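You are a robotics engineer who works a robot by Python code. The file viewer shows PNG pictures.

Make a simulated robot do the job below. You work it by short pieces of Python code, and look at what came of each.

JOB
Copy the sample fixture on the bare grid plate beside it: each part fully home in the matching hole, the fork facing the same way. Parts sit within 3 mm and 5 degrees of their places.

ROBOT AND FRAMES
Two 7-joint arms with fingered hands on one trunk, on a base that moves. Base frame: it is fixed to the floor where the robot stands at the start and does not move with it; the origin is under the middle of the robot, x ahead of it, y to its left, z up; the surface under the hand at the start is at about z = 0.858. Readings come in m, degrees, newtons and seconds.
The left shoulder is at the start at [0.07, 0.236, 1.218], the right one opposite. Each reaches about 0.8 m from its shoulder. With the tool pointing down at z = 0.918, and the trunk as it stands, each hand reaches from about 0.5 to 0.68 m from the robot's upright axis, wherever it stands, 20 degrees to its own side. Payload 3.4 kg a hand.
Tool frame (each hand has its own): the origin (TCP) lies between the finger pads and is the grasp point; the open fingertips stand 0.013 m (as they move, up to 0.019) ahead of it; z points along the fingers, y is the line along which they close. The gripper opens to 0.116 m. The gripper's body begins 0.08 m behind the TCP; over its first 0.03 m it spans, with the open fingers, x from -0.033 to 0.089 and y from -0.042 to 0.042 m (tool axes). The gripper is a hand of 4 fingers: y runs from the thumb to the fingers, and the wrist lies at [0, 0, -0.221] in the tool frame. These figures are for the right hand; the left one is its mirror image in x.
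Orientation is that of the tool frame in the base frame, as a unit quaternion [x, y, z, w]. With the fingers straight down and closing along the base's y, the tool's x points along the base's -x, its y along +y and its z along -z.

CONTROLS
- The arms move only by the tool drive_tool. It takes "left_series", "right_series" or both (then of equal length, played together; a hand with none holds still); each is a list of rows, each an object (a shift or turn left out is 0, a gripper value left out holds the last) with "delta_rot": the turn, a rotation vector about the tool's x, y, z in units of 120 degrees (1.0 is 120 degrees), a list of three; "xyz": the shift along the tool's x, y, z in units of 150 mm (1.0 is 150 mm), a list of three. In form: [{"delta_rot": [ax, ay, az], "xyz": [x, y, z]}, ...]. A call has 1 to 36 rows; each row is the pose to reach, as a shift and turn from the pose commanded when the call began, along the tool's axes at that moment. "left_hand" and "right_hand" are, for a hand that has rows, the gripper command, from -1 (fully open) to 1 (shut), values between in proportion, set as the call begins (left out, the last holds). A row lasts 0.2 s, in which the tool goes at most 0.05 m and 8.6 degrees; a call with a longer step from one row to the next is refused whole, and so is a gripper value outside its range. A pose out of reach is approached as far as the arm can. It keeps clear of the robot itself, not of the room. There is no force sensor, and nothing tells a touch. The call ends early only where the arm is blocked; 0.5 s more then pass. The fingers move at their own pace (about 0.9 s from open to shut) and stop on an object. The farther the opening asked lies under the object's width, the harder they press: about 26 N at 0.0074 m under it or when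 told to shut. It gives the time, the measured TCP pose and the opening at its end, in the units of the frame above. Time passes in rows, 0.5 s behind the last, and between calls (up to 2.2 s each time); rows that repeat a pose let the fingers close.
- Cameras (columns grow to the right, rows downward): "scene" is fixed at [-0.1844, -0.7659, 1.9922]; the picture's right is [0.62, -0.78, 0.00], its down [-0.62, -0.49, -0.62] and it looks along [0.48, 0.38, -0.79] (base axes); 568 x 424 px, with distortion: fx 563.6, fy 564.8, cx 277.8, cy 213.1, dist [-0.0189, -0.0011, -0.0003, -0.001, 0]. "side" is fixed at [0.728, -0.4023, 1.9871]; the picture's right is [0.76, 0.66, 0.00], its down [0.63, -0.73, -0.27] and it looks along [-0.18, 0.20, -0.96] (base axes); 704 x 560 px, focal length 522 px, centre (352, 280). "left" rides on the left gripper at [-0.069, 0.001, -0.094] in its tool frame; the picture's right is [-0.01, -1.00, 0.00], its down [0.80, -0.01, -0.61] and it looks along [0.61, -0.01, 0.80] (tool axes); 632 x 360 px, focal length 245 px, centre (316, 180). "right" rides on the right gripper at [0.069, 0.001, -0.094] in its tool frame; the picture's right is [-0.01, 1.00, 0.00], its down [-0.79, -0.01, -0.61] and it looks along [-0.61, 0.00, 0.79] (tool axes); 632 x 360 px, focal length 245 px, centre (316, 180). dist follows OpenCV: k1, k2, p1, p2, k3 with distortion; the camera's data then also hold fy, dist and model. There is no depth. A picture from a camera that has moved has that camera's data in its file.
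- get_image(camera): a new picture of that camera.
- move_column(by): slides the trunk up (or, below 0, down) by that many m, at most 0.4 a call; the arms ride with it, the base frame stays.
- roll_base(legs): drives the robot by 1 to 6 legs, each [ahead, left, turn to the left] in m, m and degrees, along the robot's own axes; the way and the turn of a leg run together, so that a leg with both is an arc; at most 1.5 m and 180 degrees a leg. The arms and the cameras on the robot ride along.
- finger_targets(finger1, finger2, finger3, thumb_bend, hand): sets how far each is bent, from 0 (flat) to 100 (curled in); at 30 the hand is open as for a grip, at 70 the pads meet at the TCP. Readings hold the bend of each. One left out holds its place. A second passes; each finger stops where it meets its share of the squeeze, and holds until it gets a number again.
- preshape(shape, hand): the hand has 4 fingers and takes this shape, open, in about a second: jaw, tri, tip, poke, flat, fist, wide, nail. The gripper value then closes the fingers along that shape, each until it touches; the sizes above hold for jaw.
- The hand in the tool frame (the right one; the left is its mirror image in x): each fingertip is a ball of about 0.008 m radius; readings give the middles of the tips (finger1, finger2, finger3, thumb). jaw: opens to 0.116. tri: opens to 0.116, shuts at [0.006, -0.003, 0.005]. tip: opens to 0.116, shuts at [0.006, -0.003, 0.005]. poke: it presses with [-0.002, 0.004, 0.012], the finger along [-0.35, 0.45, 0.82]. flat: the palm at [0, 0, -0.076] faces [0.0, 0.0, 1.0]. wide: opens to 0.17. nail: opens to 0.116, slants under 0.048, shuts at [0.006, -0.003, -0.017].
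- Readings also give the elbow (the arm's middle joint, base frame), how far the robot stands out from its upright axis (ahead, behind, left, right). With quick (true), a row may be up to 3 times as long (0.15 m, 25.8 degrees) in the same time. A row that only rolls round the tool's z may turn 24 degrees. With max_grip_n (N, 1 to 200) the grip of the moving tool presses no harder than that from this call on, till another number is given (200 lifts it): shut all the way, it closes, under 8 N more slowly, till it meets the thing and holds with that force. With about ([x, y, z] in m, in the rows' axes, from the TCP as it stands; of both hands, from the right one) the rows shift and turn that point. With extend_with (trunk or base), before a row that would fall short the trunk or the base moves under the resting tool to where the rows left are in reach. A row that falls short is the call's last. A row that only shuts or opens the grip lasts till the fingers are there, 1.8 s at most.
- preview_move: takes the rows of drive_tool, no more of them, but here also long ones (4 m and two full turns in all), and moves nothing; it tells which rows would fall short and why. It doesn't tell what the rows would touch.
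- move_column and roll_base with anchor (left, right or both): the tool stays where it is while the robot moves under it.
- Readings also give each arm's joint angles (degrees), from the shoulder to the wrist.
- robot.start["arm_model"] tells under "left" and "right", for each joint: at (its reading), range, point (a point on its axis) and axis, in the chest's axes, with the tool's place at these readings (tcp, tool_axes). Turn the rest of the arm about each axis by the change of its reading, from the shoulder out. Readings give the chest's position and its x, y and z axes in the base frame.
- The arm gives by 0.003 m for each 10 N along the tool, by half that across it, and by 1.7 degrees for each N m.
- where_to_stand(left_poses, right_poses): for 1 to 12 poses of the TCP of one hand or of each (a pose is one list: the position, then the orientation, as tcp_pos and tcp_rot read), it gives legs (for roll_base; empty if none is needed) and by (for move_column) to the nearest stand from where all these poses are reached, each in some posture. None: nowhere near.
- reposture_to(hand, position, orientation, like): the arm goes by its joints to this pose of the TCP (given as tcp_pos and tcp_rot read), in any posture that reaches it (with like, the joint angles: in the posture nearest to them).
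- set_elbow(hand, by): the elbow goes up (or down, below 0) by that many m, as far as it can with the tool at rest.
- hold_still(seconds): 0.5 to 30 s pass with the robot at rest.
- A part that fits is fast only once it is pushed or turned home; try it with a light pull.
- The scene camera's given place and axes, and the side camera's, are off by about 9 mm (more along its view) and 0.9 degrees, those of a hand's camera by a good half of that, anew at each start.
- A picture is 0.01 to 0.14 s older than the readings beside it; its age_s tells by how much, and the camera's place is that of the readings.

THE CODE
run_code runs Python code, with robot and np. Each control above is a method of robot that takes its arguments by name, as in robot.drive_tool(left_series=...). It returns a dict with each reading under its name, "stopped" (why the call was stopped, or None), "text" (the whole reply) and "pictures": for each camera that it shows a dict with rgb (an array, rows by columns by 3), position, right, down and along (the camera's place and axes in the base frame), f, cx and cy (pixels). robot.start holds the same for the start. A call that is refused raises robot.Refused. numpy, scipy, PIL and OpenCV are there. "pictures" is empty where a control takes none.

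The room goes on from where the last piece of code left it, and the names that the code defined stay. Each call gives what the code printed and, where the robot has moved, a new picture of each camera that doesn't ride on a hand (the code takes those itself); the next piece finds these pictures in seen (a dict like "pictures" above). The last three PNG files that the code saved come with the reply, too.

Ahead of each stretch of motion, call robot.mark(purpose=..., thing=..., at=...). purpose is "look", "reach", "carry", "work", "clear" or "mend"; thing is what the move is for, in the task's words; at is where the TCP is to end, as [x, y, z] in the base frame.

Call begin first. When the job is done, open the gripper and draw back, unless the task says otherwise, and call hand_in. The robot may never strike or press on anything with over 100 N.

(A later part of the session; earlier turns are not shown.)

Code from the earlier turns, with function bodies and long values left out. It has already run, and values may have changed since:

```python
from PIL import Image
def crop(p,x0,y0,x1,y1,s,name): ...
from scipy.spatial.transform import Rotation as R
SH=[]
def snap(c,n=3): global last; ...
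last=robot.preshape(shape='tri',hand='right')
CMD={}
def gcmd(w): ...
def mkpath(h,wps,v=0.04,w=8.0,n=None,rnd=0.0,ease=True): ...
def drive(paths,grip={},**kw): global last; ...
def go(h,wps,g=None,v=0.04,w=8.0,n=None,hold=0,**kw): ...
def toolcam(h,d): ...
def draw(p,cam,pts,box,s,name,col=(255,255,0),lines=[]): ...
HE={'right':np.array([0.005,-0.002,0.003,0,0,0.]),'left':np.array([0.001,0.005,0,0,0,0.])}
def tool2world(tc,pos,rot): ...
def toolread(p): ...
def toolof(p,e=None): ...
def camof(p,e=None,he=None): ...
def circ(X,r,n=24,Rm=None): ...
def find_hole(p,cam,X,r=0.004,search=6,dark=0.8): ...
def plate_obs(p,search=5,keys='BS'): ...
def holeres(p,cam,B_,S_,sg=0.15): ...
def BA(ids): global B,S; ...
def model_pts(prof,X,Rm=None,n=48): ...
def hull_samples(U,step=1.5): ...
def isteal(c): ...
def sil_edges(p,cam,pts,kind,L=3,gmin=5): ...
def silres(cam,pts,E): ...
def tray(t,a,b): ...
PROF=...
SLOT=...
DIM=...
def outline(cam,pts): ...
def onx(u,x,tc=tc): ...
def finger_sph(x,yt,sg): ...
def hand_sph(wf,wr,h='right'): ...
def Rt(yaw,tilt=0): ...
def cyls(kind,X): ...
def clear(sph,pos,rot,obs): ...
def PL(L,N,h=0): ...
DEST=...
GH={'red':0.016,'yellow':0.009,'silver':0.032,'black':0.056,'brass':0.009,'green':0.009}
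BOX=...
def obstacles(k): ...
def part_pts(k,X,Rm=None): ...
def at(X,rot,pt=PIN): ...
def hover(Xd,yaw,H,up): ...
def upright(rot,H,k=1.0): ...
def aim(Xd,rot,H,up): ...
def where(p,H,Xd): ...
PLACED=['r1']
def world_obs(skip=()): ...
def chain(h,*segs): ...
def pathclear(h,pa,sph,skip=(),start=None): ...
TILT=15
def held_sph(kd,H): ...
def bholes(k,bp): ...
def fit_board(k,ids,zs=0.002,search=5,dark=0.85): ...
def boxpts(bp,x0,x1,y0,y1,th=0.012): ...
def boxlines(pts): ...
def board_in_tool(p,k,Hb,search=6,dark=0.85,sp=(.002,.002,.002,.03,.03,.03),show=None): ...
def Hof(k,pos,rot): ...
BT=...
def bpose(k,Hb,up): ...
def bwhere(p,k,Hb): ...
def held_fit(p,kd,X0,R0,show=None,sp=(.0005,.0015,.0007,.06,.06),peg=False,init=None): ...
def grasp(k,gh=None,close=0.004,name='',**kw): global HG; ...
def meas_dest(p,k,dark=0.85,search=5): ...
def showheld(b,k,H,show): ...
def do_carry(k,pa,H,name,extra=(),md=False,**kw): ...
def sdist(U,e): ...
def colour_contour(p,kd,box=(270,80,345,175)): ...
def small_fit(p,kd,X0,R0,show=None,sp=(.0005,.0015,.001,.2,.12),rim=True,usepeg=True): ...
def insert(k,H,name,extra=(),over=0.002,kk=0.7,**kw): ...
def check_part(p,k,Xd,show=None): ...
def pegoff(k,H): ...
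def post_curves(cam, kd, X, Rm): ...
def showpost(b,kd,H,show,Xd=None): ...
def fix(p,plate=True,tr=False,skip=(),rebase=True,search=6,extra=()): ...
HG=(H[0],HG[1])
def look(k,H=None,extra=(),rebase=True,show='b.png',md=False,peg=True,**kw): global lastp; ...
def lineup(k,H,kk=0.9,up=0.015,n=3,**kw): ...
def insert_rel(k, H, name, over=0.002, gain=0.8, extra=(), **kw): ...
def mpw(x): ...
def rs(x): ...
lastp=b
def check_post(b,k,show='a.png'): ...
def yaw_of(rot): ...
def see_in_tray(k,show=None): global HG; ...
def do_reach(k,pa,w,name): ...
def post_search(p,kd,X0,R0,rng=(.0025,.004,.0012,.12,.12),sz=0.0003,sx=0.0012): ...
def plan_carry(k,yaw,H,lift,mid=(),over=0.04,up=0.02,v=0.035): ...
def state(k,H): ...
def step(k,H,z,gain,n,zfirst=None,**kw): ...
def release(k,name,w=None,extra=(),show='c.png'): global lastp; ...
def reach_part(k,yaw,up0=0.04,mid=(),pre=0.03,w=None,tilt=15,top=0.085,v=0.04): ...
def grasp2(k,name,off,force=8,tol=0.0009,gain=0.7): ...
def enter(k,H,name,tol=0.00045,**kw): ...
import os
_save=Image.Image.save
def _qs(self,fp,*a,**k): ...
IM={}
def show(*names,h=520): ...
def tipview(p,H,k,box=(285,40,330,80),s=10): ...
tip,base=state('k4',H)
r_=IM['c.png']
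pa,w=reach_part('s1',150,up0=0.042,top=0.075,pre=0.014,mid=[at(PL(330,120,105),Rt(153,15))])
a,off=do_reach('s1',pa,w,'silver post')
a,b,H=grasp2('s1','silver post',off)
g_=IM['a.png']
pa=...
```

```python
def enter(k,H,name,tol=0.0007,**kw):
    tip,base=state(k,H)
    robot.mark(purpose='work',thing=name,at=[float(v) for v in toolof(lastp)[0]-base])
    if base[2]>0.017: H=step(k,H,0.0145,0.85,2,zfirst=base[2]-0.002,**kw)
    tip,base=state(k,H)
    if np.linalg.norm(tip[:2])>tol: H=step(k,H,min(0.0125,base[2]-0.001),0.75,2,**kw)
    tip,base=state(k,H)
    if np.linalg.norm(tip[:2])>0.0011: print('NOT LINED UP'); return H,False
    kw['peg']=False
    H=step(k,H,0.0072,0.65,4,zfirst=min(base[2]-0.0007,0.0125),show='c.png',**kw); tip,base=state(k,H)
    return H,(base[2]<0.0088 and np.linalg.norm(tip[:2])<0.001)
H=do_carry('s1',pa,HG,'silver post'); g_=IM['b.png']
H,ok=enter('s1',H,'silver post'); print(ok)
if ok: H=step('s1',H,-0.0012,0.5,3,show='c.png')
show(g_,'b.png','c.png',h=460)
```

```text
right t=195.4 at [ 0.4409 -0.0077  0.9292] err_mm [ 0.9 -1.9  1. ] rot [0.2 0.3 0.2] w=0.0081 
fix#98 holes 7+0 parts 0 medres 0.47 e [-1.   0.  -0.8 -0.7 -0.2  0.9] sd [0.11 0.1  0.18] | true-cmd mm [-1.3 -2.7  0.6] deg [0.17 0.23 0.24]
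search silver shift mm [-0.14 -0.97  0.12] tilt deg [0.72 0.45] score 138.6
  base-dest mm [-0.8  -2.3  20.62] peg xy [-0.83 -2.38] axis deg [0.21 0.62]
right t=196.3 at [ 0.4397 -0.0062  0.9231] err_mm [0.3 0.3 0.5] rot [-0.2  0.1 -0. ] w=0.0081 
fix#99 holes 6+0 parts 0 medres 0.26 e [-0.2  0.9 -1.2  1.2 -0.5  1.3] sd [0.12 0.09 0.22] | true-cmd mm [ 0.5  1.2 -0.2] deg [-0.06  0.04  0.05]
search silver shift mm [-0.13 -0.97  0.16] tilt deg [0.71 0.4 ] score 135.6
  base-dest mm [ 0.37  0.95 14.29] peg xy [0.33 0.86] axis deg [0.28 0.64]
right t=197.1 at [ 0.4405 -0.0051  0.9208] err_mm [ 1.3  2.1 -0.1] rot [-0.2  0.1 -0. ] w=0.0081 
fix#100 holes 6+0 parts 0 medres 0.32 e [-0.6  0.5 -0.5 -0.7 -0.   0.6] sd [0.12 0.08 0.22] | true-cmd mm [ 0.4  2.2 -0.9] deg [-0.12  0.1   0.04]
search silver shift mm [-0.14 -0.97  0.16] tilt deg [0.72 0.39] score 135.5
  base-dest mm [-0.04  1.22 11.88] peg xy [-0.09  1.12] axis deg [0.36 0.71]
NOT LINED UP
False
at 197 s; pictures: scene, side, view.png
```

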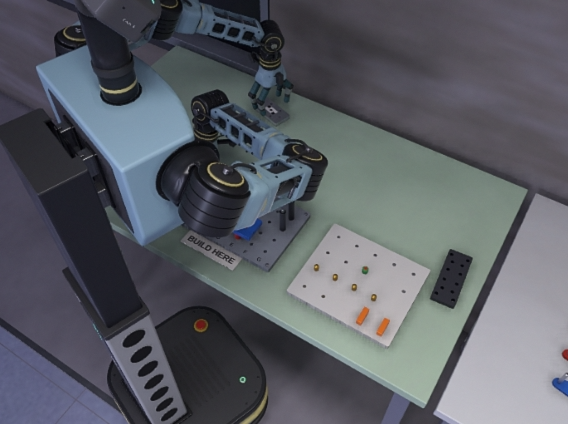

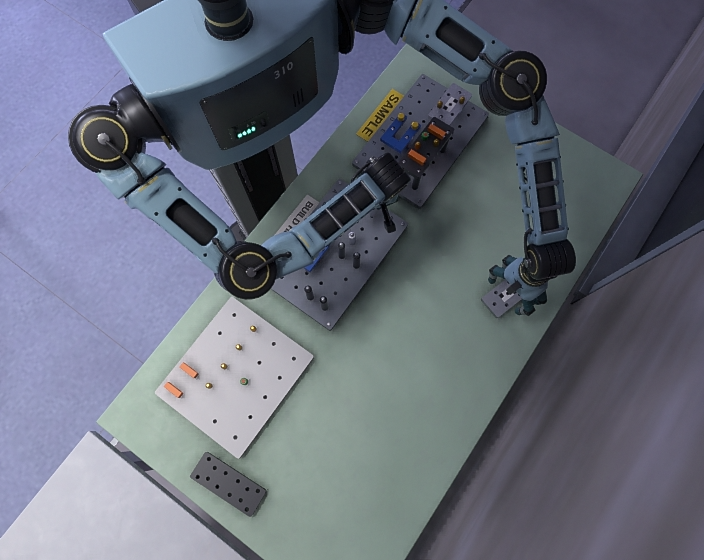

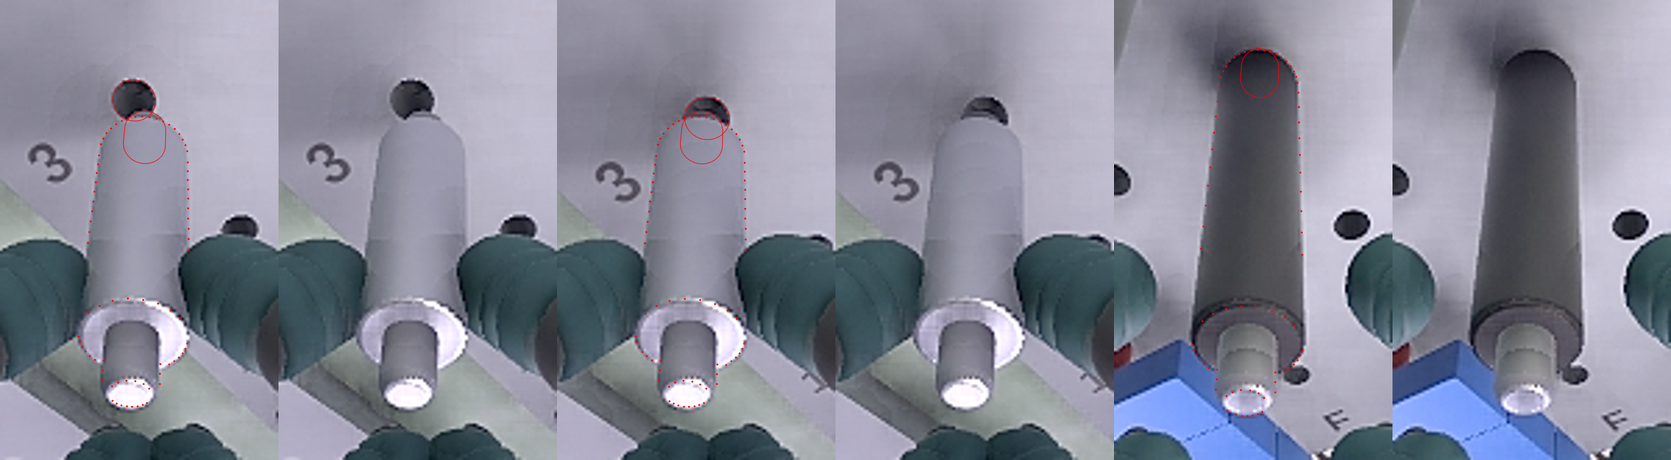

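```python
H=step('s1',H,0.0075,0.8,4,zfirst=0.0118,show='c.png'); tip,base=state('s1',H)
if base[2]<0.0088 and np.linalg.norm(tip[:2])<0.001: H=step('s1',H,-0.0012,0.5,3,show='c.png')
show('c.png')
```

```text
right t=198.3 at [ 0.4408 -0.0075  0.9158] err_mm [ 1.6  0.6 -0.7] rot [-0.2  0.1 -0. ] w=0.0081 
fix#101 holes 6+0 parts 0 medres 0.30 e [-0.3  1.  -0.2 -0.6  0.4  1. ] sd [0.12 0.08 0.21] | true-cmd mm [ 0.9  2.1 -0.7] deg [-0.14  0.06  0.03]
search silver shift mm [-0.32 -1.01  0.4 ] tilt deg [ 0.76 -0.46] score 129.4
  base-dest mm [0.26 0.43 7.92] peg xy [0.11 0.38] axis deg [1.07 0.33]
right t=199.3 at [ 0.4405 -0.0069  0.9081] err_mm [1.3 1.3 0.7] rot [-0.2 -0.   0.1] w=0.0082 
fix#102 holes 7+0 parts 0 medres 0.15 e [-0.8  0.6 -0.7  0.1  0.2 -0.1] sd [0.07 0.07 0.12] | true-cmd mm [1.  1.5 0.2] deg [-0.14 -0.03  0.04]
search silver shift mm [ 0.27 -1.01  0.41] tilt deg [-0.01 -0.87] score 125.7
  base-dest mm [-0.04  0.47 -0.24] peg xy [-0.18  0.55] axis deg [ 0.96 -0.53]
at 199 s; pictures: scene, side, view.png
```

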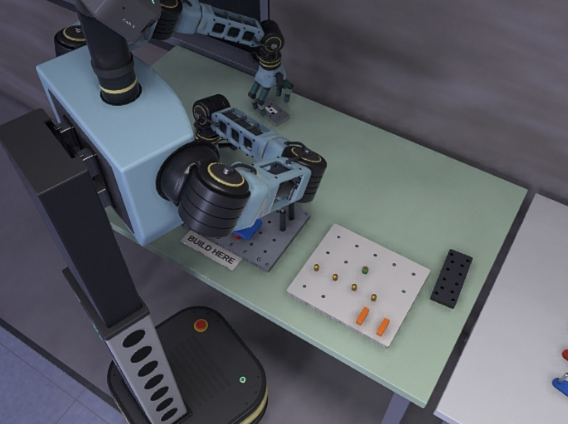

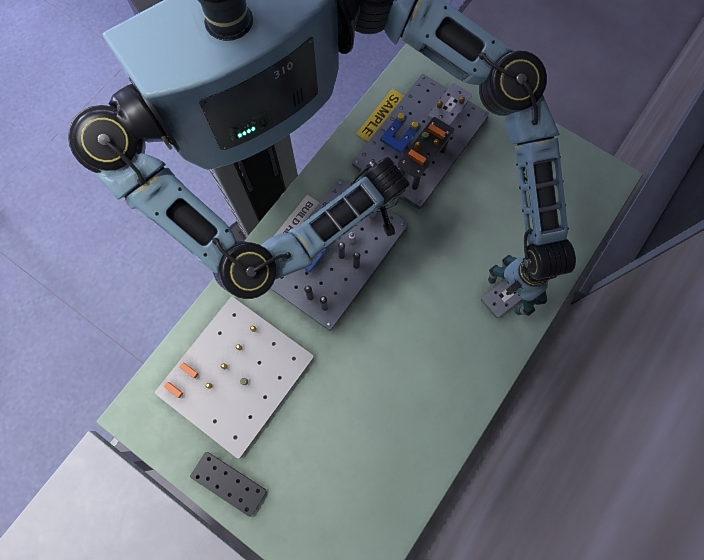

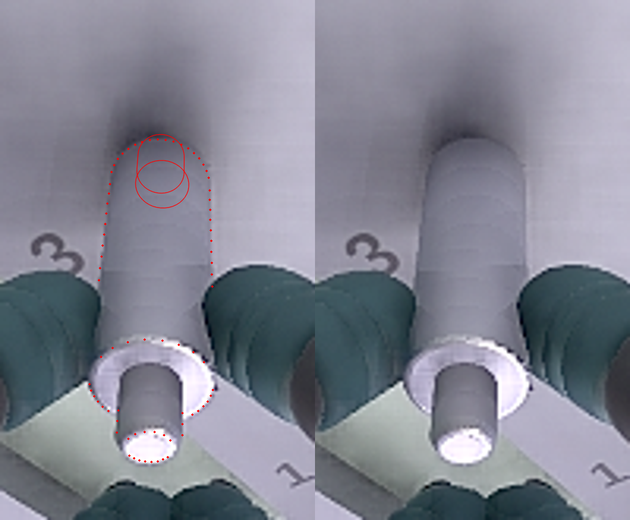

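```python
release('s1','silver post'); r_=IM['c.png']
GH['brass']=0.0083
pa,w=reach_part('b1',170,up0=0.045,top=0.06,pre=0.016,mid=[at(PL(25,80,112),Rt(152,15)),at(PL(280,70,112),Rt(165,15))])
a,off_b1=do_reach('b1',pa,w,'brass pin')
a=snap('left'); Hb=board_in_tool(a,'grey',Hof('grey',*CMD['left']),show='a.png',sp=(.002,.002,.002,.004,.004,.01)); print(Hb[0],Hof('grey',*CMD['left'])[0],(Hb[1]*Hof('grey',*CMD['left'])[1].inv()).as_rotvec(degrees=True))
show('b.png','a.png',h=600)
```

```text
right t=200.4 at [ 0.4418 -0.0077  0.9071] err_mm [ 2.6  0.5 -0.3] rot [-0.2 -0.  -0. ] w=0.0265 
fix#103 holes 6+0 parts 0 medres 0.24 e [-0.2  0.6 -0.2 -0.6  0.2  0.3] sd [0.07 0.07 0.13] | true-cmd mm [ 0.8  1.2 -1. ] deg [-0.14  0.03  0.02]
search silver shift mm [-0.31 -0.03  0.01] tilt deg [-0.6  -0.64] score 123.4
  base-dest mm [0.14 0.35 0.01] peg xy [0.1  0.47] axis deg [ 0.26 -0.84]
  clearance mm [ 3  5 11 25 46 26 25 25 29 26 24 31 48 42 30 22 19 17  7]
right t=205.3 at [ 0.417  -0.3859  0.8986] err_mm [ 0.1 -0.   0.1] rot [ 0.1 -0.  -0.3] w=0.0237 
fix#104 holes 3+1 parts 3 medres 0.08 e [-1.   0.4 -1.1 -0.9  1.   1. ] sd [0.07 0.08 0.09] | true-cmd mm [-1.4  0.3 -1. ] deg [ 0.07 -0.02 -0.2 ]
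  part-pinch mm [  1.47   0.35 -15.02] tool frame [ 5.22 -0.58 14.15]
board grey holes [0, 1, 2, 3, 4, 5, 6] shift [-1.03  0.18 -0.24] rot [ 0.07 -0.09 -0.19] res 0.27 1.32
[-0.001   0.0002  0.0302] [0.     0.     0.0305] [ 0.07   -0.0923 -0.188 ]
at 205 s; pictures: scene, side, view.png
```

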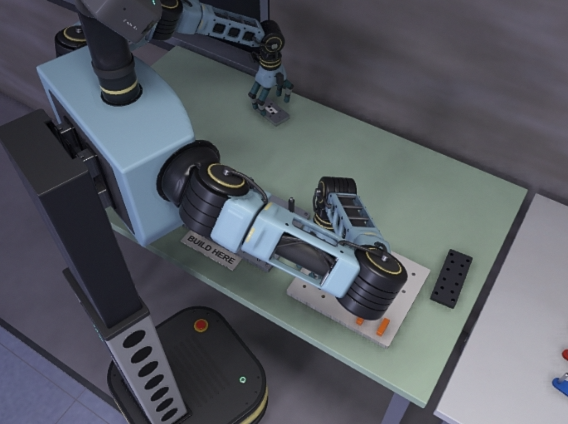

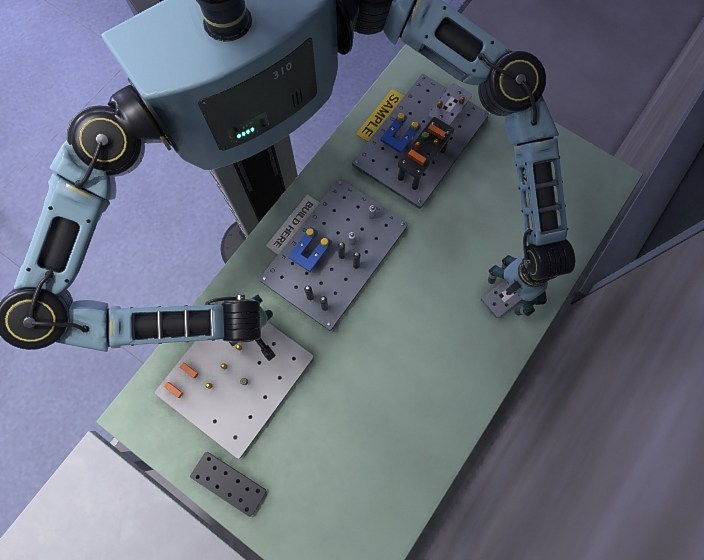

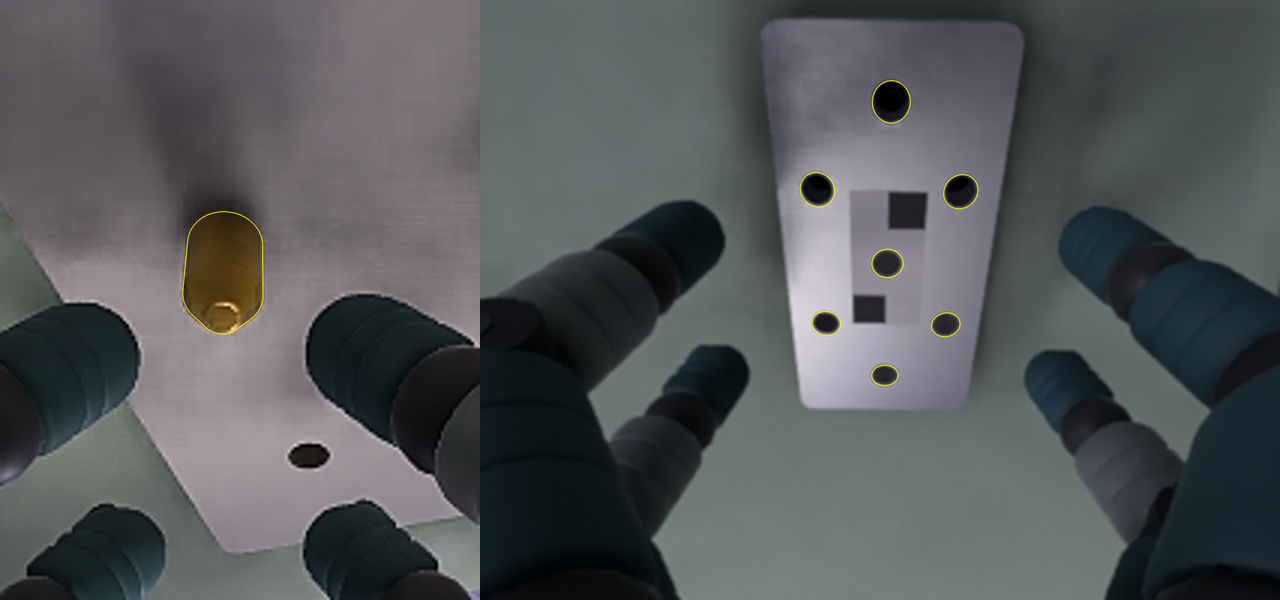

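```python
p0,r0=CMD['left']
robot.mark(purpose='reach',thing='grey board',at=[float(v) for v in p0+r0.apply([-0.001,0.0002,0.0292])])
go('left',[(p0+r0.apply([-0.001,0.0002,0.02]),None),(p0+r0.apply([-0.001,0.0002,0.0292]),None)],v=0.01)
go('left',[CMD['left']],g=gcmd(0.044),n=1)
a=snap('left'); HGB=board_in_tool(a,'grey',(np.array([0,0,0.001]),Hb[1]),show='a.png',search=8); print(HGB[0],last['left_fingertips'])
p0,r0=CMD['left']
pa=chain('left',([(p0+[0,0,0.02],None)],dict(v=0.01,ease=False)),([(p0+[-0.04,-0.01,0.07],None),(BT['grey'][0]+[0.08,0.005,0.048],93),bpose('grey',HGB,0.04)],dict(v=0.035)),([bpose('grey',HGB,0.028)],dict(n=1)),([bpose('grey',HGB,0.02)],dict(n=2)))
pathclear('left',pa+[bpose('grey',HGB,0)],hand_sph(0.072,0.072,'left'))
bs=np.array([np.r_[HGB[0]+HGB[1].apply([x,y,-.006]),.006] for x in np.linspace(-.049,.049,9) for y in(-.022,0,.022)]); pathclear('left',pa,bs)
robot.mark(purpose='carry',thing='grey board',at=[float(v) for v in bpose('grey',HGB,0)[0]])
drive({'left':pa})
a=snap('left'); fix(a); HGB=board_in_tool(a,'grey',HGB); bwhere(a,'grey',HGB)
draw(a,camof(a),np.array([o[2] for o in a['holes']]),(0,0,632,360),2,'b.png',lines=[outline(camof(a),part_pts(k,DEST[k])) for k in('s1','s2','k1','k2')]); show('b.png',h=600)
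```

```text
left t=207.4 at [0.8055 0.0465 0.8631] err_mm [ 1.4  0.3 -0.7] rot [-0.1  0.3 -0.1] w=0.0705 
left t=208.3 at [0.8056 0.0466 0.8634] err_mm [ 1.5  0.4 -0.4] rot [ 0.   0.2 -0.1] w=0.0499 
board grey holes [0, 1, 2, 3, 4, 5, 6] shift [ 1.94  0.62 -0.18] rot [ 0.11 -0.02 -0.16] res 0.43 1.92
[0.0019 0.0006 0.0008] [[-0.0194, 0.0346, 0.0051], [0.019, 0.034, 0.0043], [0.0186, -0.0322, 0.004], [-0.0194, -0.032, 0.0036]]
  clearance mm [247 247 237 219 196 169 144 124 108  85  64  51  38  37  43  43  41  39  32]
  clearance mm [280 280 270 252 227 196 165 135 105  76  50  27  23  23  23  18  14  10]
left t=212.4 at [ 0.4595 -0.0525  0.9431] err_mm [1.3 0.2 1.4] rot [ 0.1 -0.  -0.1] w=0.0495 
fix#107 holes 3+0 parts 0 medres 0.16 e [ 0.1 -0.  -0.9  1.1  0.4  0.9] sd [0.22 0.15 0.26] | true-cmd mm [1.7 0.2 1.2] deg [ 0.23  0.04 -0.13]
board grey holes [0, 1, 2, 3, 4, 5, 6] shift [0.03 0.3  0.11] rot [ 0.11 -0.01  0.08] res 0.28 2.67
  board-dest mm [ 1.35  0.13 21.1 ] rot [ 0.25 -0.06 -0.21]
at 212 s; pictures: scene, side, view.png
```

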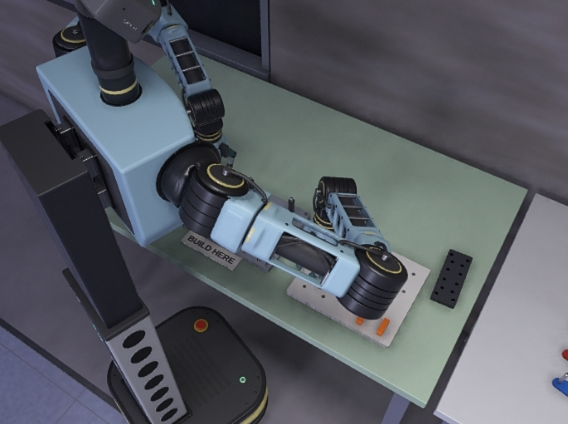

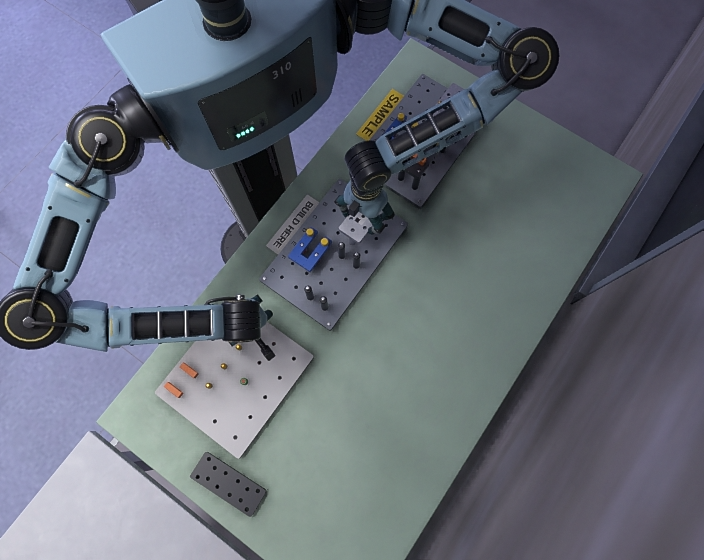

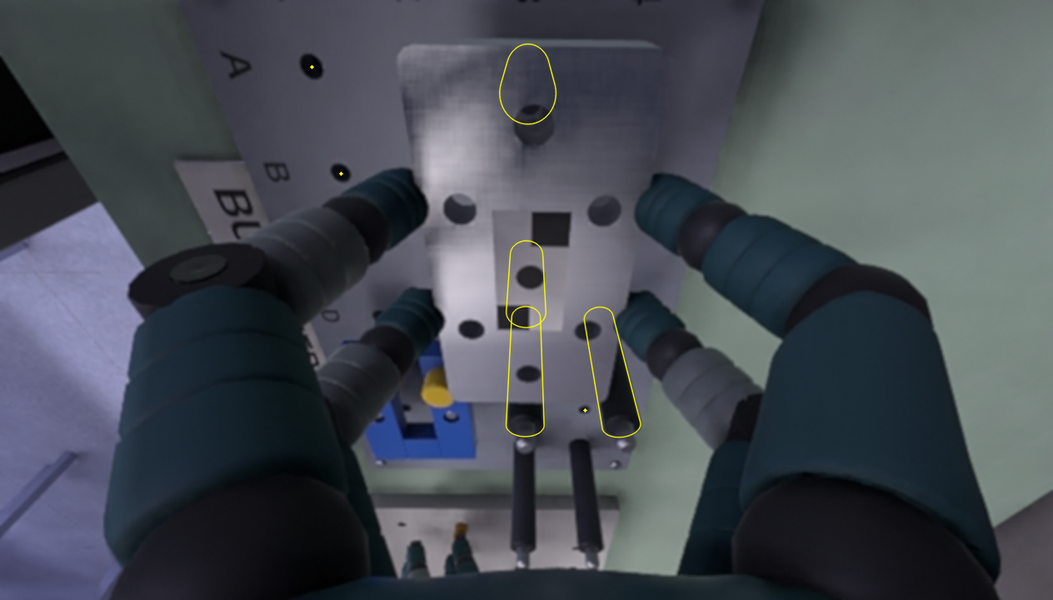

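```python
def bstate(p,k,Hb):
    pos,rot=toolof(p); return pos+rot.apply(Hb[0])-BT[k][0],((rot*Hb[1])*BT[k][1].inv()).as_rotvec()
def bstep(h,p,k,Hb,z,gain,n,zfirst=None,rg=0.0,extra=(),refit=True,**kw):
    d,rv=bstate(p,k,Hb); p0,r0=CMD[h]; r1=R.from_rotvec(-rv*rg)*r0
    f=lambda u:(p0+np.r_[-d[:2]*gain,u-d[2]]+r0.apply(Hb[0])-r1.apply(Hb[0]),r1)
    pa=chain(h,([f(zfirst)],dict(n=1)),([f(z)],dict(n=n))) if zfirst is not None else mkpath(h,[f(z)],n=n)
    drive({h:pa}); a=snap(h); fix(a,rebase=False,extra=extra)
    if refit: Hb=board_in_tool(a,k,Hb,**kw)
    bwhere(a,k,Hb); return a,Hb
robot.mark(purpose='work',thing='grey board',at=[float(v) for v in bpose('grey',HGB,0)[0]])
a,HGB=bstep('left',a,'grey',HGB,0.0135,0.85,2,zfirst=0.019,rg=0.8)
d,rv=bstate(a,'grey',HGB)
if np.linalg.norm(d[:2])<0.0011:
    a,H2=bstep('left',a,'grey',HGB,0.007,0.7,3,zfirst=0.0125,search=3)
draw(a,camof(a),np.array([o[2] for o in a['holes']]),(166,0,516,300),3,'b.png'); show('b.png',h=700)
```

```text
left t=213.3 at [ 0.459  -0.0514  0.9348] err_mm [ 0.3  1.3 -0.5] rot [ 0.  -0.  -0.3] w=0.0495 
fix#108 holes 3+0 parts 0 medres 0.36 e [-0.2 -1.1 -0.3  0.8  0.9  1.4] sd [0.21 0.13 0.25] | true-cmd mm [-0.2 -0.3 -0.2] deg [ 0.18  0.03 -0.23]
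board grey holes [0, 1, 2, 3, 4, 5, 6] shift [0.04 0.   0.03] rot [ 0.05 -0.02 -0.02] res 0.33 2.51
  board-dest mm [-0.02 -0.26 13.22] rot [ 0.25 -0.03 -0.26]
left t=214.5 at [ 0.4585 -0.0518  0.9281] err_mm [-0.3  0.7 -1. ] rot [ 0.  -0.  -0.3] w=0.0495 
fix#109 holes 2+0 parts 0 medres 0.32 e [-0.2 -0.5  0.   0.7  0.8  2.1] sd [0.22 0.13 0.27] | true-cmd mm [-1.1  0.9 -0.9] deg [ 0.12 -0.   -0.21]
board grey holes [0, 1, 2, 3, 4, 5, 6] shift [-0.06  0.01 -0.06] rot [ 0.    0.02 -0.  ] res 0.26 2.79
  board-dest mm [-0.92  1.08  6.45] rot [ 0.18 -0.07 -0.23]
at 214 s; pictures: scene, side, view.png
```

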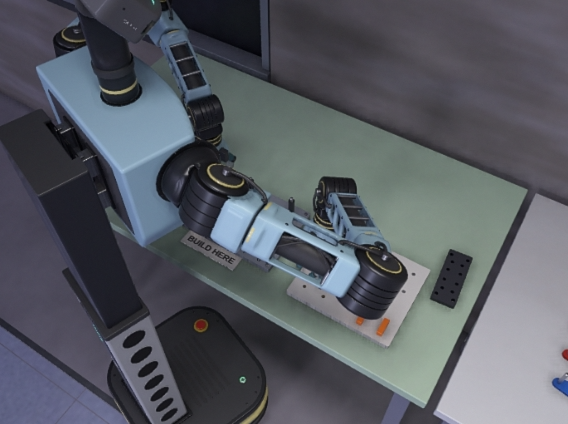

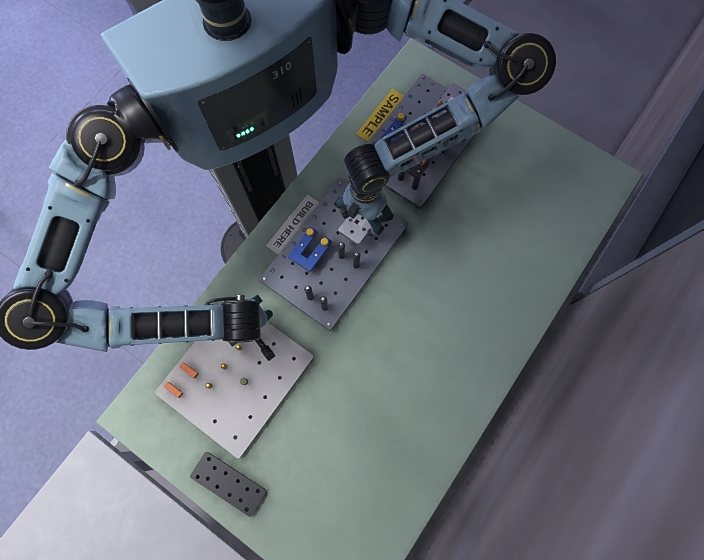

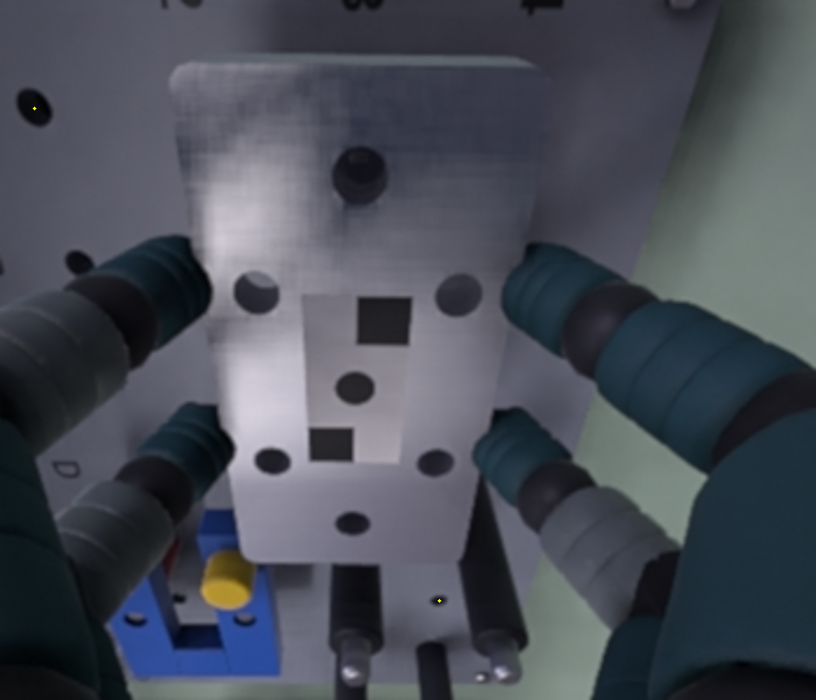

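```python
a,H2=bstep('left',a,'grey',HGB,-0.002,0.6,3,refit=False)
robot.mark(purpose='clear',thing='grey board',at=[float(v) for v in CMD['left'][0]+[0,0,0.05]])
d,_=bstate(a,'grey',HGB)
if d[2]<0.001:
    go('left',[(CMD['left'][0]+[0,0,0.001],None)],g=gcmd(0.071),n=2)
    a=snap('left'); fix(a); pos,rot=toolof(a); H2=board_in_tool(a,'grey',(rot.inv().apply(BT['grey'][0]-pos),rot.inv()*BT['grey'][1]),search=3); bwhere(a,'grey',H2); PLACED.append('grey')
draw(a,camof(a),np.array([o[2] for o in a['holes']]),(166,0,516,300),3,'b.png'); show('b.png',h=700)
```

```text
left t=215.4 at [ 0.458  -0.0523  0.9226] err_mm [-1.3  0.8  1.9] rot [ 0.  -0.  -0.3] w=0.0495 
fix#110 holes 2+0 parts 0 medres 0.39 e [-0.  -0.2 -0.8  1.4  0.8  1.8] sd [0.22 0.12 0.26] | true-cmd mm [-1.4  0.4  1. ] deg [ 0.14  0.01 -0.22]
  board-dest mm [-0.66 -0.04 -0.19] rot [ 0.21 -0.05 -0.25]
left t=217.0 at [ 0.4582 -0.0532  0.921 ] err_mm [-1.1 -0.1 -0.7] rot [ 0.  -0.  -0.3] w=0.07 
fix#111 holes 3+0 parts 0 medres 0.28 e [ 0.2  0.  -0.3  1.1  0.4  1.3] sd [0.17 0.12 0.23] | true-cmd mm [-1.1 -0.4 -1.5] deg [ 0.16 -0.   -0.19]
board grey holes [0, 1, 2, 3, 4, 5, 6] shift [-0.29  0.39 -0.16] rot [-0.09 -0.    0.27] res 0.41 2.54
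  board-dest mm [-0.41  0.26  0.16] rot [-0.01  0.09 -0.27]
at 217 s; pictures: scene, side, view.png
```

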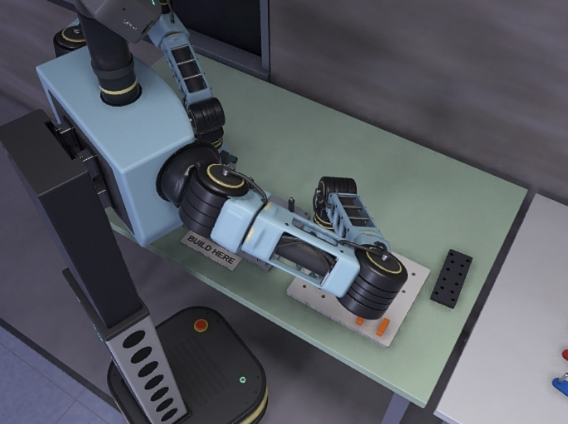

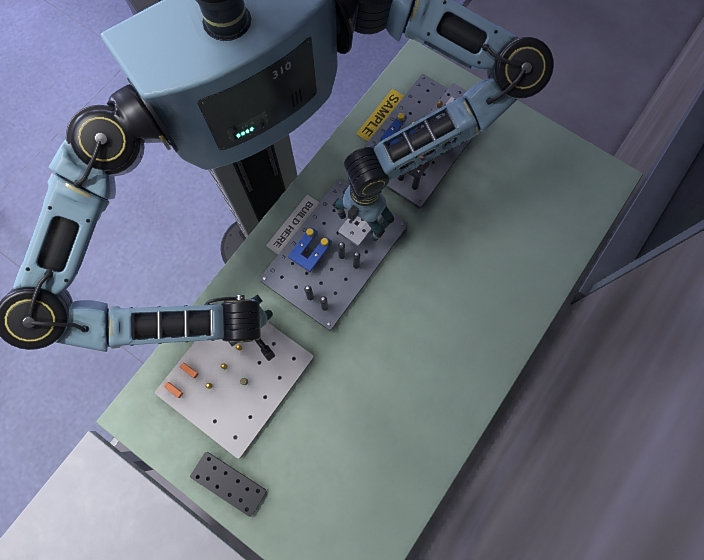

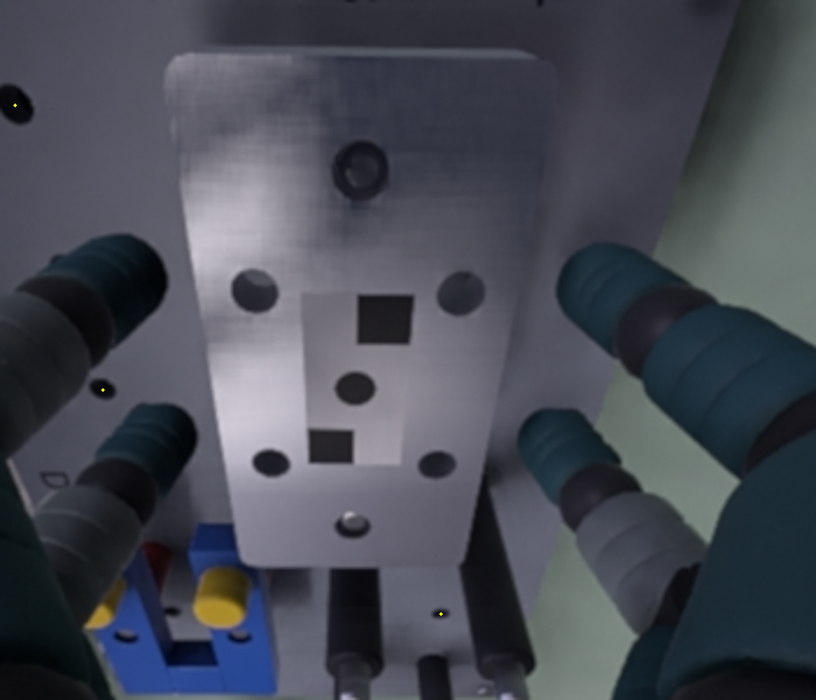

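```python
p0,r0=CMD['left']
pa=chain('left',([(p0+[0,0,0.035],None)],dict(v=0.018,ease=False)),([(p0+[0.05,0.01,0.09],90),((0.56,0.10,1.04),55),((0.56,0.21,1.04),15)],dict(v=0.04)))
pathclear('left',pa,hand_sph(0.072,0.072,'left'))
robot.mark(purpose='clear',thing='grey board',at=[0.56,0.21,1.04]); drive({'left':pa})
l=snap('left'); fix(l,rebase=False); crop(l,100,20,530,260,3,'c.png')
a,off=see_in_tray('b1')
a,b,H=grasp2('b1','brass pin',off)
show('c.png','a.png',h=600)
```

```text
clearance mm [ 7 14 27 42 67 68 52 51 57 62 64 66 68 71 74]
left t=220.7 at [0.5585 0.2114 1.0412] err_mm [-1.5  1.4  1.2] rot [-0.4  0.1  0.2] w=0.07 
fix#112 holes 1+0 parts 0 medres 0.46 e [ 0.4  0.1 -0.4  1.3 -0.6  1.2] sd [0.55 0.65 0.58] | true-cmd mm [-0.6  1.9  0.5] deg [-0.23 -0.01  0.25]
fix#113 holes 3+1 parts 3 medres 0.10 e [-1.1  0.1 -1.  -0.9 -0.3  0.8] sd [0.07 0.08 0.09] | true-cmd mm [-1.4  0.4 -0.3] deg [ 0.06 -0.05 -0.21]
  part-pinch mm [  1.54   0.2  -15.68] tool frame [ 5.48 -0.46 14.76]
right t=222.2 at [ 0.4187 -0.3861  0.8832] err_mm [ 0.8 -0.4  0.4] rot [ 0.  -0.  -0.2] w=0.0235 
fix#114 holes 2+0 parts 3 medres 0.08 e [-0.   0.3 -0.5 -1.3  0.2 -0.8] sd [0.06 0.07 0.09] | true-cmd mm [-0.1 -0.5 -0.4] deg [ 0.01 -0.05 -0.26]
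  part-pinch mm [-0.85  1.04  0.08] tool frame [-1.01 -0.88  0.19]
right t=222.7 at [ 0.4181 -0.384   0.8832] err_mm [1.  0.7 0.3] rot [ 0.  -0.  -0.2] w=0.0235 
fix#115 holes 2+0 parts 3 medres 0.08 e [-0.2 -0.4 -1.1 -0.2 -1.6  0.3] sd [0.06 0.08 0.09] | true-cmd mm [ 0.  -0.5 -0.3] deg [ 0.01 -0.15 -0.19]
  part-pinch mm [-0.17  0.   -0.14] tool frame [-0.12  0.03  0.18]
right t=224.2 at [ 0.4179 -0.3838  0.8831] err_mm [0.8 0.9 0.2] rot [ 0.1 -0.  -0.3] w=0.0052 
  tips [0.0187, 0.0121, 0.0042] [0.0189, -0.0108, 0.0043]
small brass edges 57 shift mm [-0.37 -0.29  0.15] tilt deg [ 1.12 -0.6 ] sd [0.5 0.7] dr 0.06 res 0.42
at 224 s; pictures: scene, side
```

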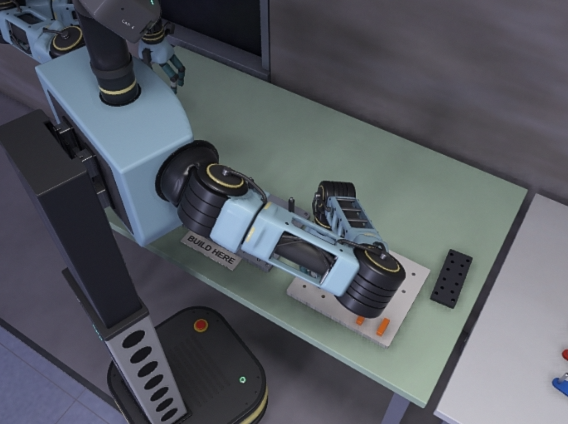

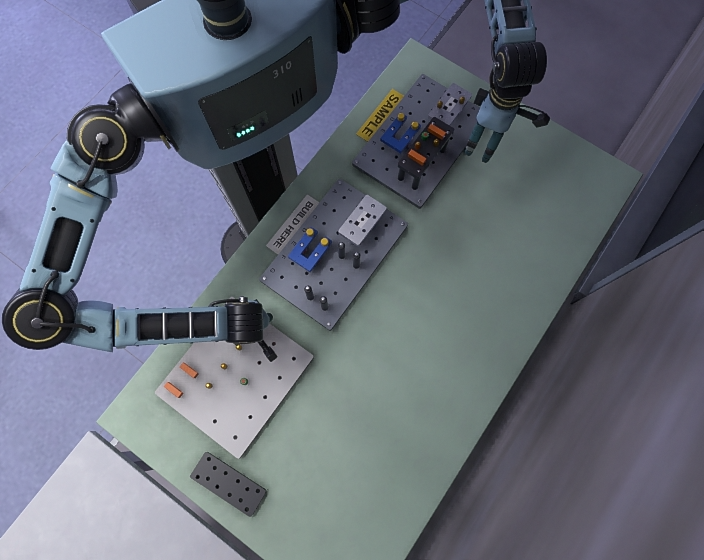

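```python
show('c.png','a.png',h=560); print(os.listdir('.'))
```

```text
['now.json', '.link', '.new', 'a.png', '.mark', 'c.png', '.shown', 'view.png', 'printed.txt', 'pics', 'b.png']
at 224 s; pictures: none, as the robot has not moved
```

```python
NV=[0]
def show(*names,h=520):
    ims=[IM[n] if isinstance(n,str) else n for n in names]; ims=[i.resize((int(i.width*h/i.height),h),Image.LANCZOS) for i in ims]
    NV[0]+=1; im=Image.fromarray(np.hstack([np.array(i) for i in ims]))
    if im.width>1500: im=im.resize((1500,int(im.height*1500/im.width)),Image.LANCZOS)
    _save(im,'v%d.png'%NV[0]); print('saved',im.size)
show('c.png',h=640); show('a.png',h=480)
```

```text
saved (1146, 640)
saved (903, 480)
at 224 s; pictures: v1.png, v2.png
```

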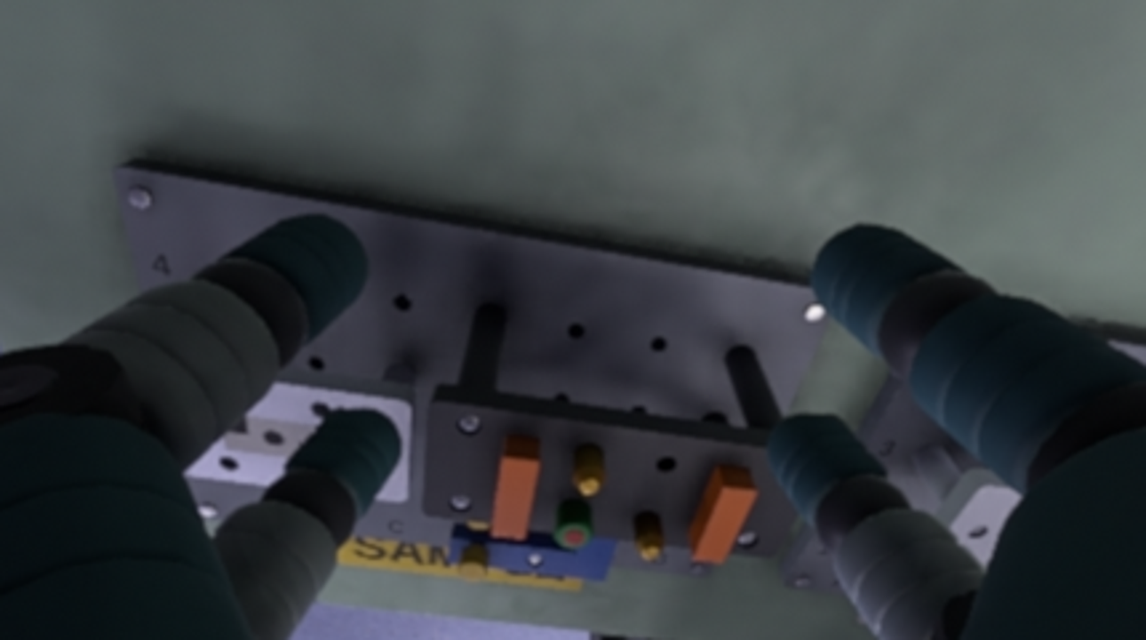

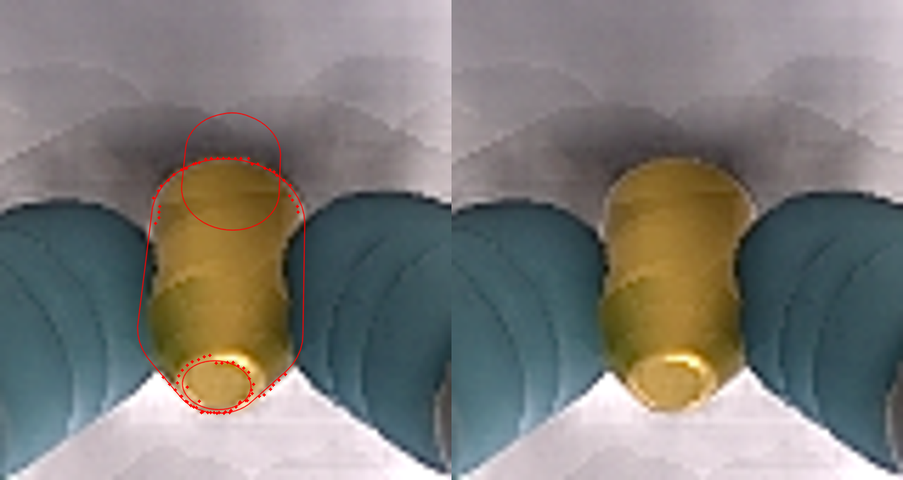

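```python
def plan_carry(k,yaw,H,lift,mid=(),over=0.04,up=0.02,v=0.035):
    Xd=DEST[k]; p0,r0=CMD['right']; rot=Rt(yaw,TILT)
    hv=lambda u:(Xd+[0,0,u]-rot.apply(H[0]),rot)
    pa=chain('right',([(p0+[0,0,0.016],None)],dict(v=0.008,ease=False)),([(p0+[0,0,lift],None)]+list(mid)+[hv(over)],dict(v=v)),([hv(up+0.008)],dict(v=0.015,ease=False)),([hv(up)],dict(n=2)))
    pathclear('right',pa,hand_sph(2*DIM[SLOT[k][0]][0],0.0)); pathclear('right',pa,held_sph(SLOT[k][0],H))
    print('  at dest, boards aside:'); pathclear('right',[hv(0)],hand_sph(2*DIM[SLOT[k][0]][0]+.01,2*DIM[SLOT[k][0]][0]+.01),skip=list(BOX),start=pa[-1])
    return pa
GREYH=[PL(L,N,57)+[-.0004,.0003,0] for L,N in[(20,62),(20,98),(60,62),(60,98)]]
DEST['b1']=GREYH[1].copy(); DEST['b2']=GREYH[2].copy()
pa=plan_carry('b1',165,HG,0.05,mid=[at(PL(290,75,118),Rt(168,15)),at(PL(100,90,120),Rt(165,15))],over=0.045,up=0.022,v=0.04)
H=do_carry('b1',pa,HG,'brass pin',md=True); show('b.png',h=480)
```

```text
clearance mm [12 18 25 41 56 45 31 31 32 35 32 32 44 45 30 26 22]
  clearance mm [39 39 40 48 78 55 28 21 27 34 22 25 37 35 20 16 12]
  at dest, boards aside:
  clearance mm [15]
right t=228.5 at [ 0.4588 -0.027   0.9634] err_mm [1.6 0.8 2.4] rot [-0.   0.1 -0.1] w=0.0052 
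fix#117 holes 1+0 parts 0 medres 0.05 e [ 0.   0.3  0.1  0.2 -0.   0.1] sd [0.25 0.27 0.66] | true-cmd mm [0.8 0.2 2.1] deg [-0.03  0.05 -0.11]
  dest hole moved mm [-0.2  -0.36  0.  ] r 4.24
small brass edges 73 shift mm [-0.62 -0.7  -0.17] tilt deg [ 0.84 -0.1 ] sd [0.2 0.4] dr -0.08 res 0.36
  base-dest mm [ 1.71  0.92 23.95] peg xy [1.64 0.81] axis deg [0.51 0.8 ]
saved (903, 480)
at 229 s; pictures: scene, side, v3.png
```

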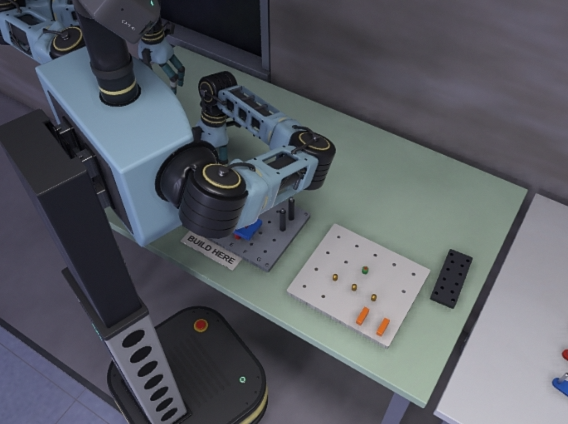

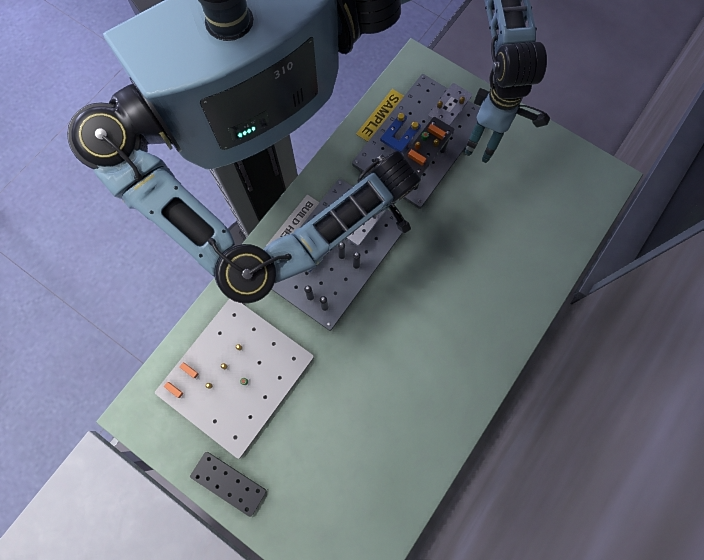

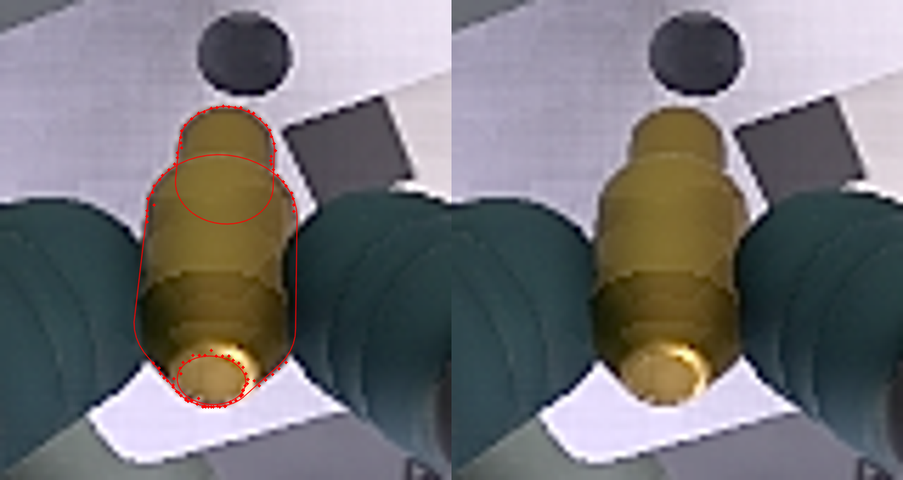

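```python
GREYX=GREYH+[PL(40,80,57)+[-.0004,.0003,0]]
DEST['b1']=GREYH[1].copy()
fix(lastp,extra=GREYX); meas_dest(lastp,'b1'); where(lastp,H,DEST['b1'])
ex=[GREYX[i] for i in(0,2,3,4)]
H,ok=enter('b1',H,'brass pin',extra=ex); print(ok)
show('b.png','c.png',h=400)
```

```text
fix#117 holes 1+4 parts 0 medres 0.52 e [-0.3  0.8 -1.1 -1.   0.2  0.2] sd [0.18 0.11 0.23] | true-cmd mm [-0.3  0.5 -1.2] deg [-0.07  0.01  0.01]
  dest hole not found
  base-dest mm [ 1.2   1.07 22.78] peg xy [1.13 0.94] axis deg [0.52 0.87]
right t=229.6 at [ 0.4584 -0.029   0.9533] err_mm [ 1.7 -1.2 -0.4] rot [ 0.2 -0.   0. ] w=0.0052 
fix#118 holes 1+2 parts 0 medres 0.29 e [-0.2  0.4 -1.5 -0.9  0.4  0. ] sd [0.17 0.12 0.23] | true-cmd mm [ 0.4 -1.3 -1.2] deg [ 0.11 -0.01 -0.04]
small brass edges 72 shift mm [-0.65 -0.72 -0.12] tilt deg [ 1.14 -0.03] sd [0.3 0.4] dr -0.1 res 0.4
  base-dest mm [ 0.64 -1.07 13.36] peg xy [ 0.57 -1.22] axis deg [0.53 1.06]
right t=230.3 at [ 0.4581 -0.0282  0.9528] err_mm [ 1.8 -1.3  0.1] rot [0.1 0.  0. ] w=0.0052 
fix#119 holes 1+2 parts 0 medres 0.29 e [-0.6  0.6 -0.9 -0.6  0.4  0.1] sd [0.17 0.12 0.23] | true-cmd mm [ 0.6 -1.5 -0.9] deg [ 0.04 -0.02  0.02]
small brass edges 72 shift mm [-0.71 -0.71 -0.04] tilt deg [ 0.89 -0.46] sd [0.2 0.4] dr -0.08 res 0.37
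  base-dest mm [ 0.49 -0.28 12.69] peg xy [ 0.37 -0.39] axis deg [0.86 0.78]
right t=231.7 at [ 0.4578 -0.0269  0.9475] err_mm [ 1.7 -0.3  0.3] rot [0.1 0.  0. ] w=0.0052 
fix#120 holes 1+1 parts 0 medres 0.27 e [-0.6 -0.1 -0.7 -0.4  0.6  0.1] sd [0.18 0.12 0.28] | true-cmd mm [ 0.5 -0.4 -0.5] deg [ 0.05 -0.03  0.01]
small brass edges 73 shift mm [-0.79 -0.5  -0.13] tilt deg [2.46 1.25] sd [0.5 0.8] dr 0.03 res 0.68
  base-dest mm [0.37 0.54 7.57] peg xy [0.42 0.16] axis deg [-0.38  2.74]
True
saved (1500, 398)
at 232 s; pictures: scene, side, v4.png
```

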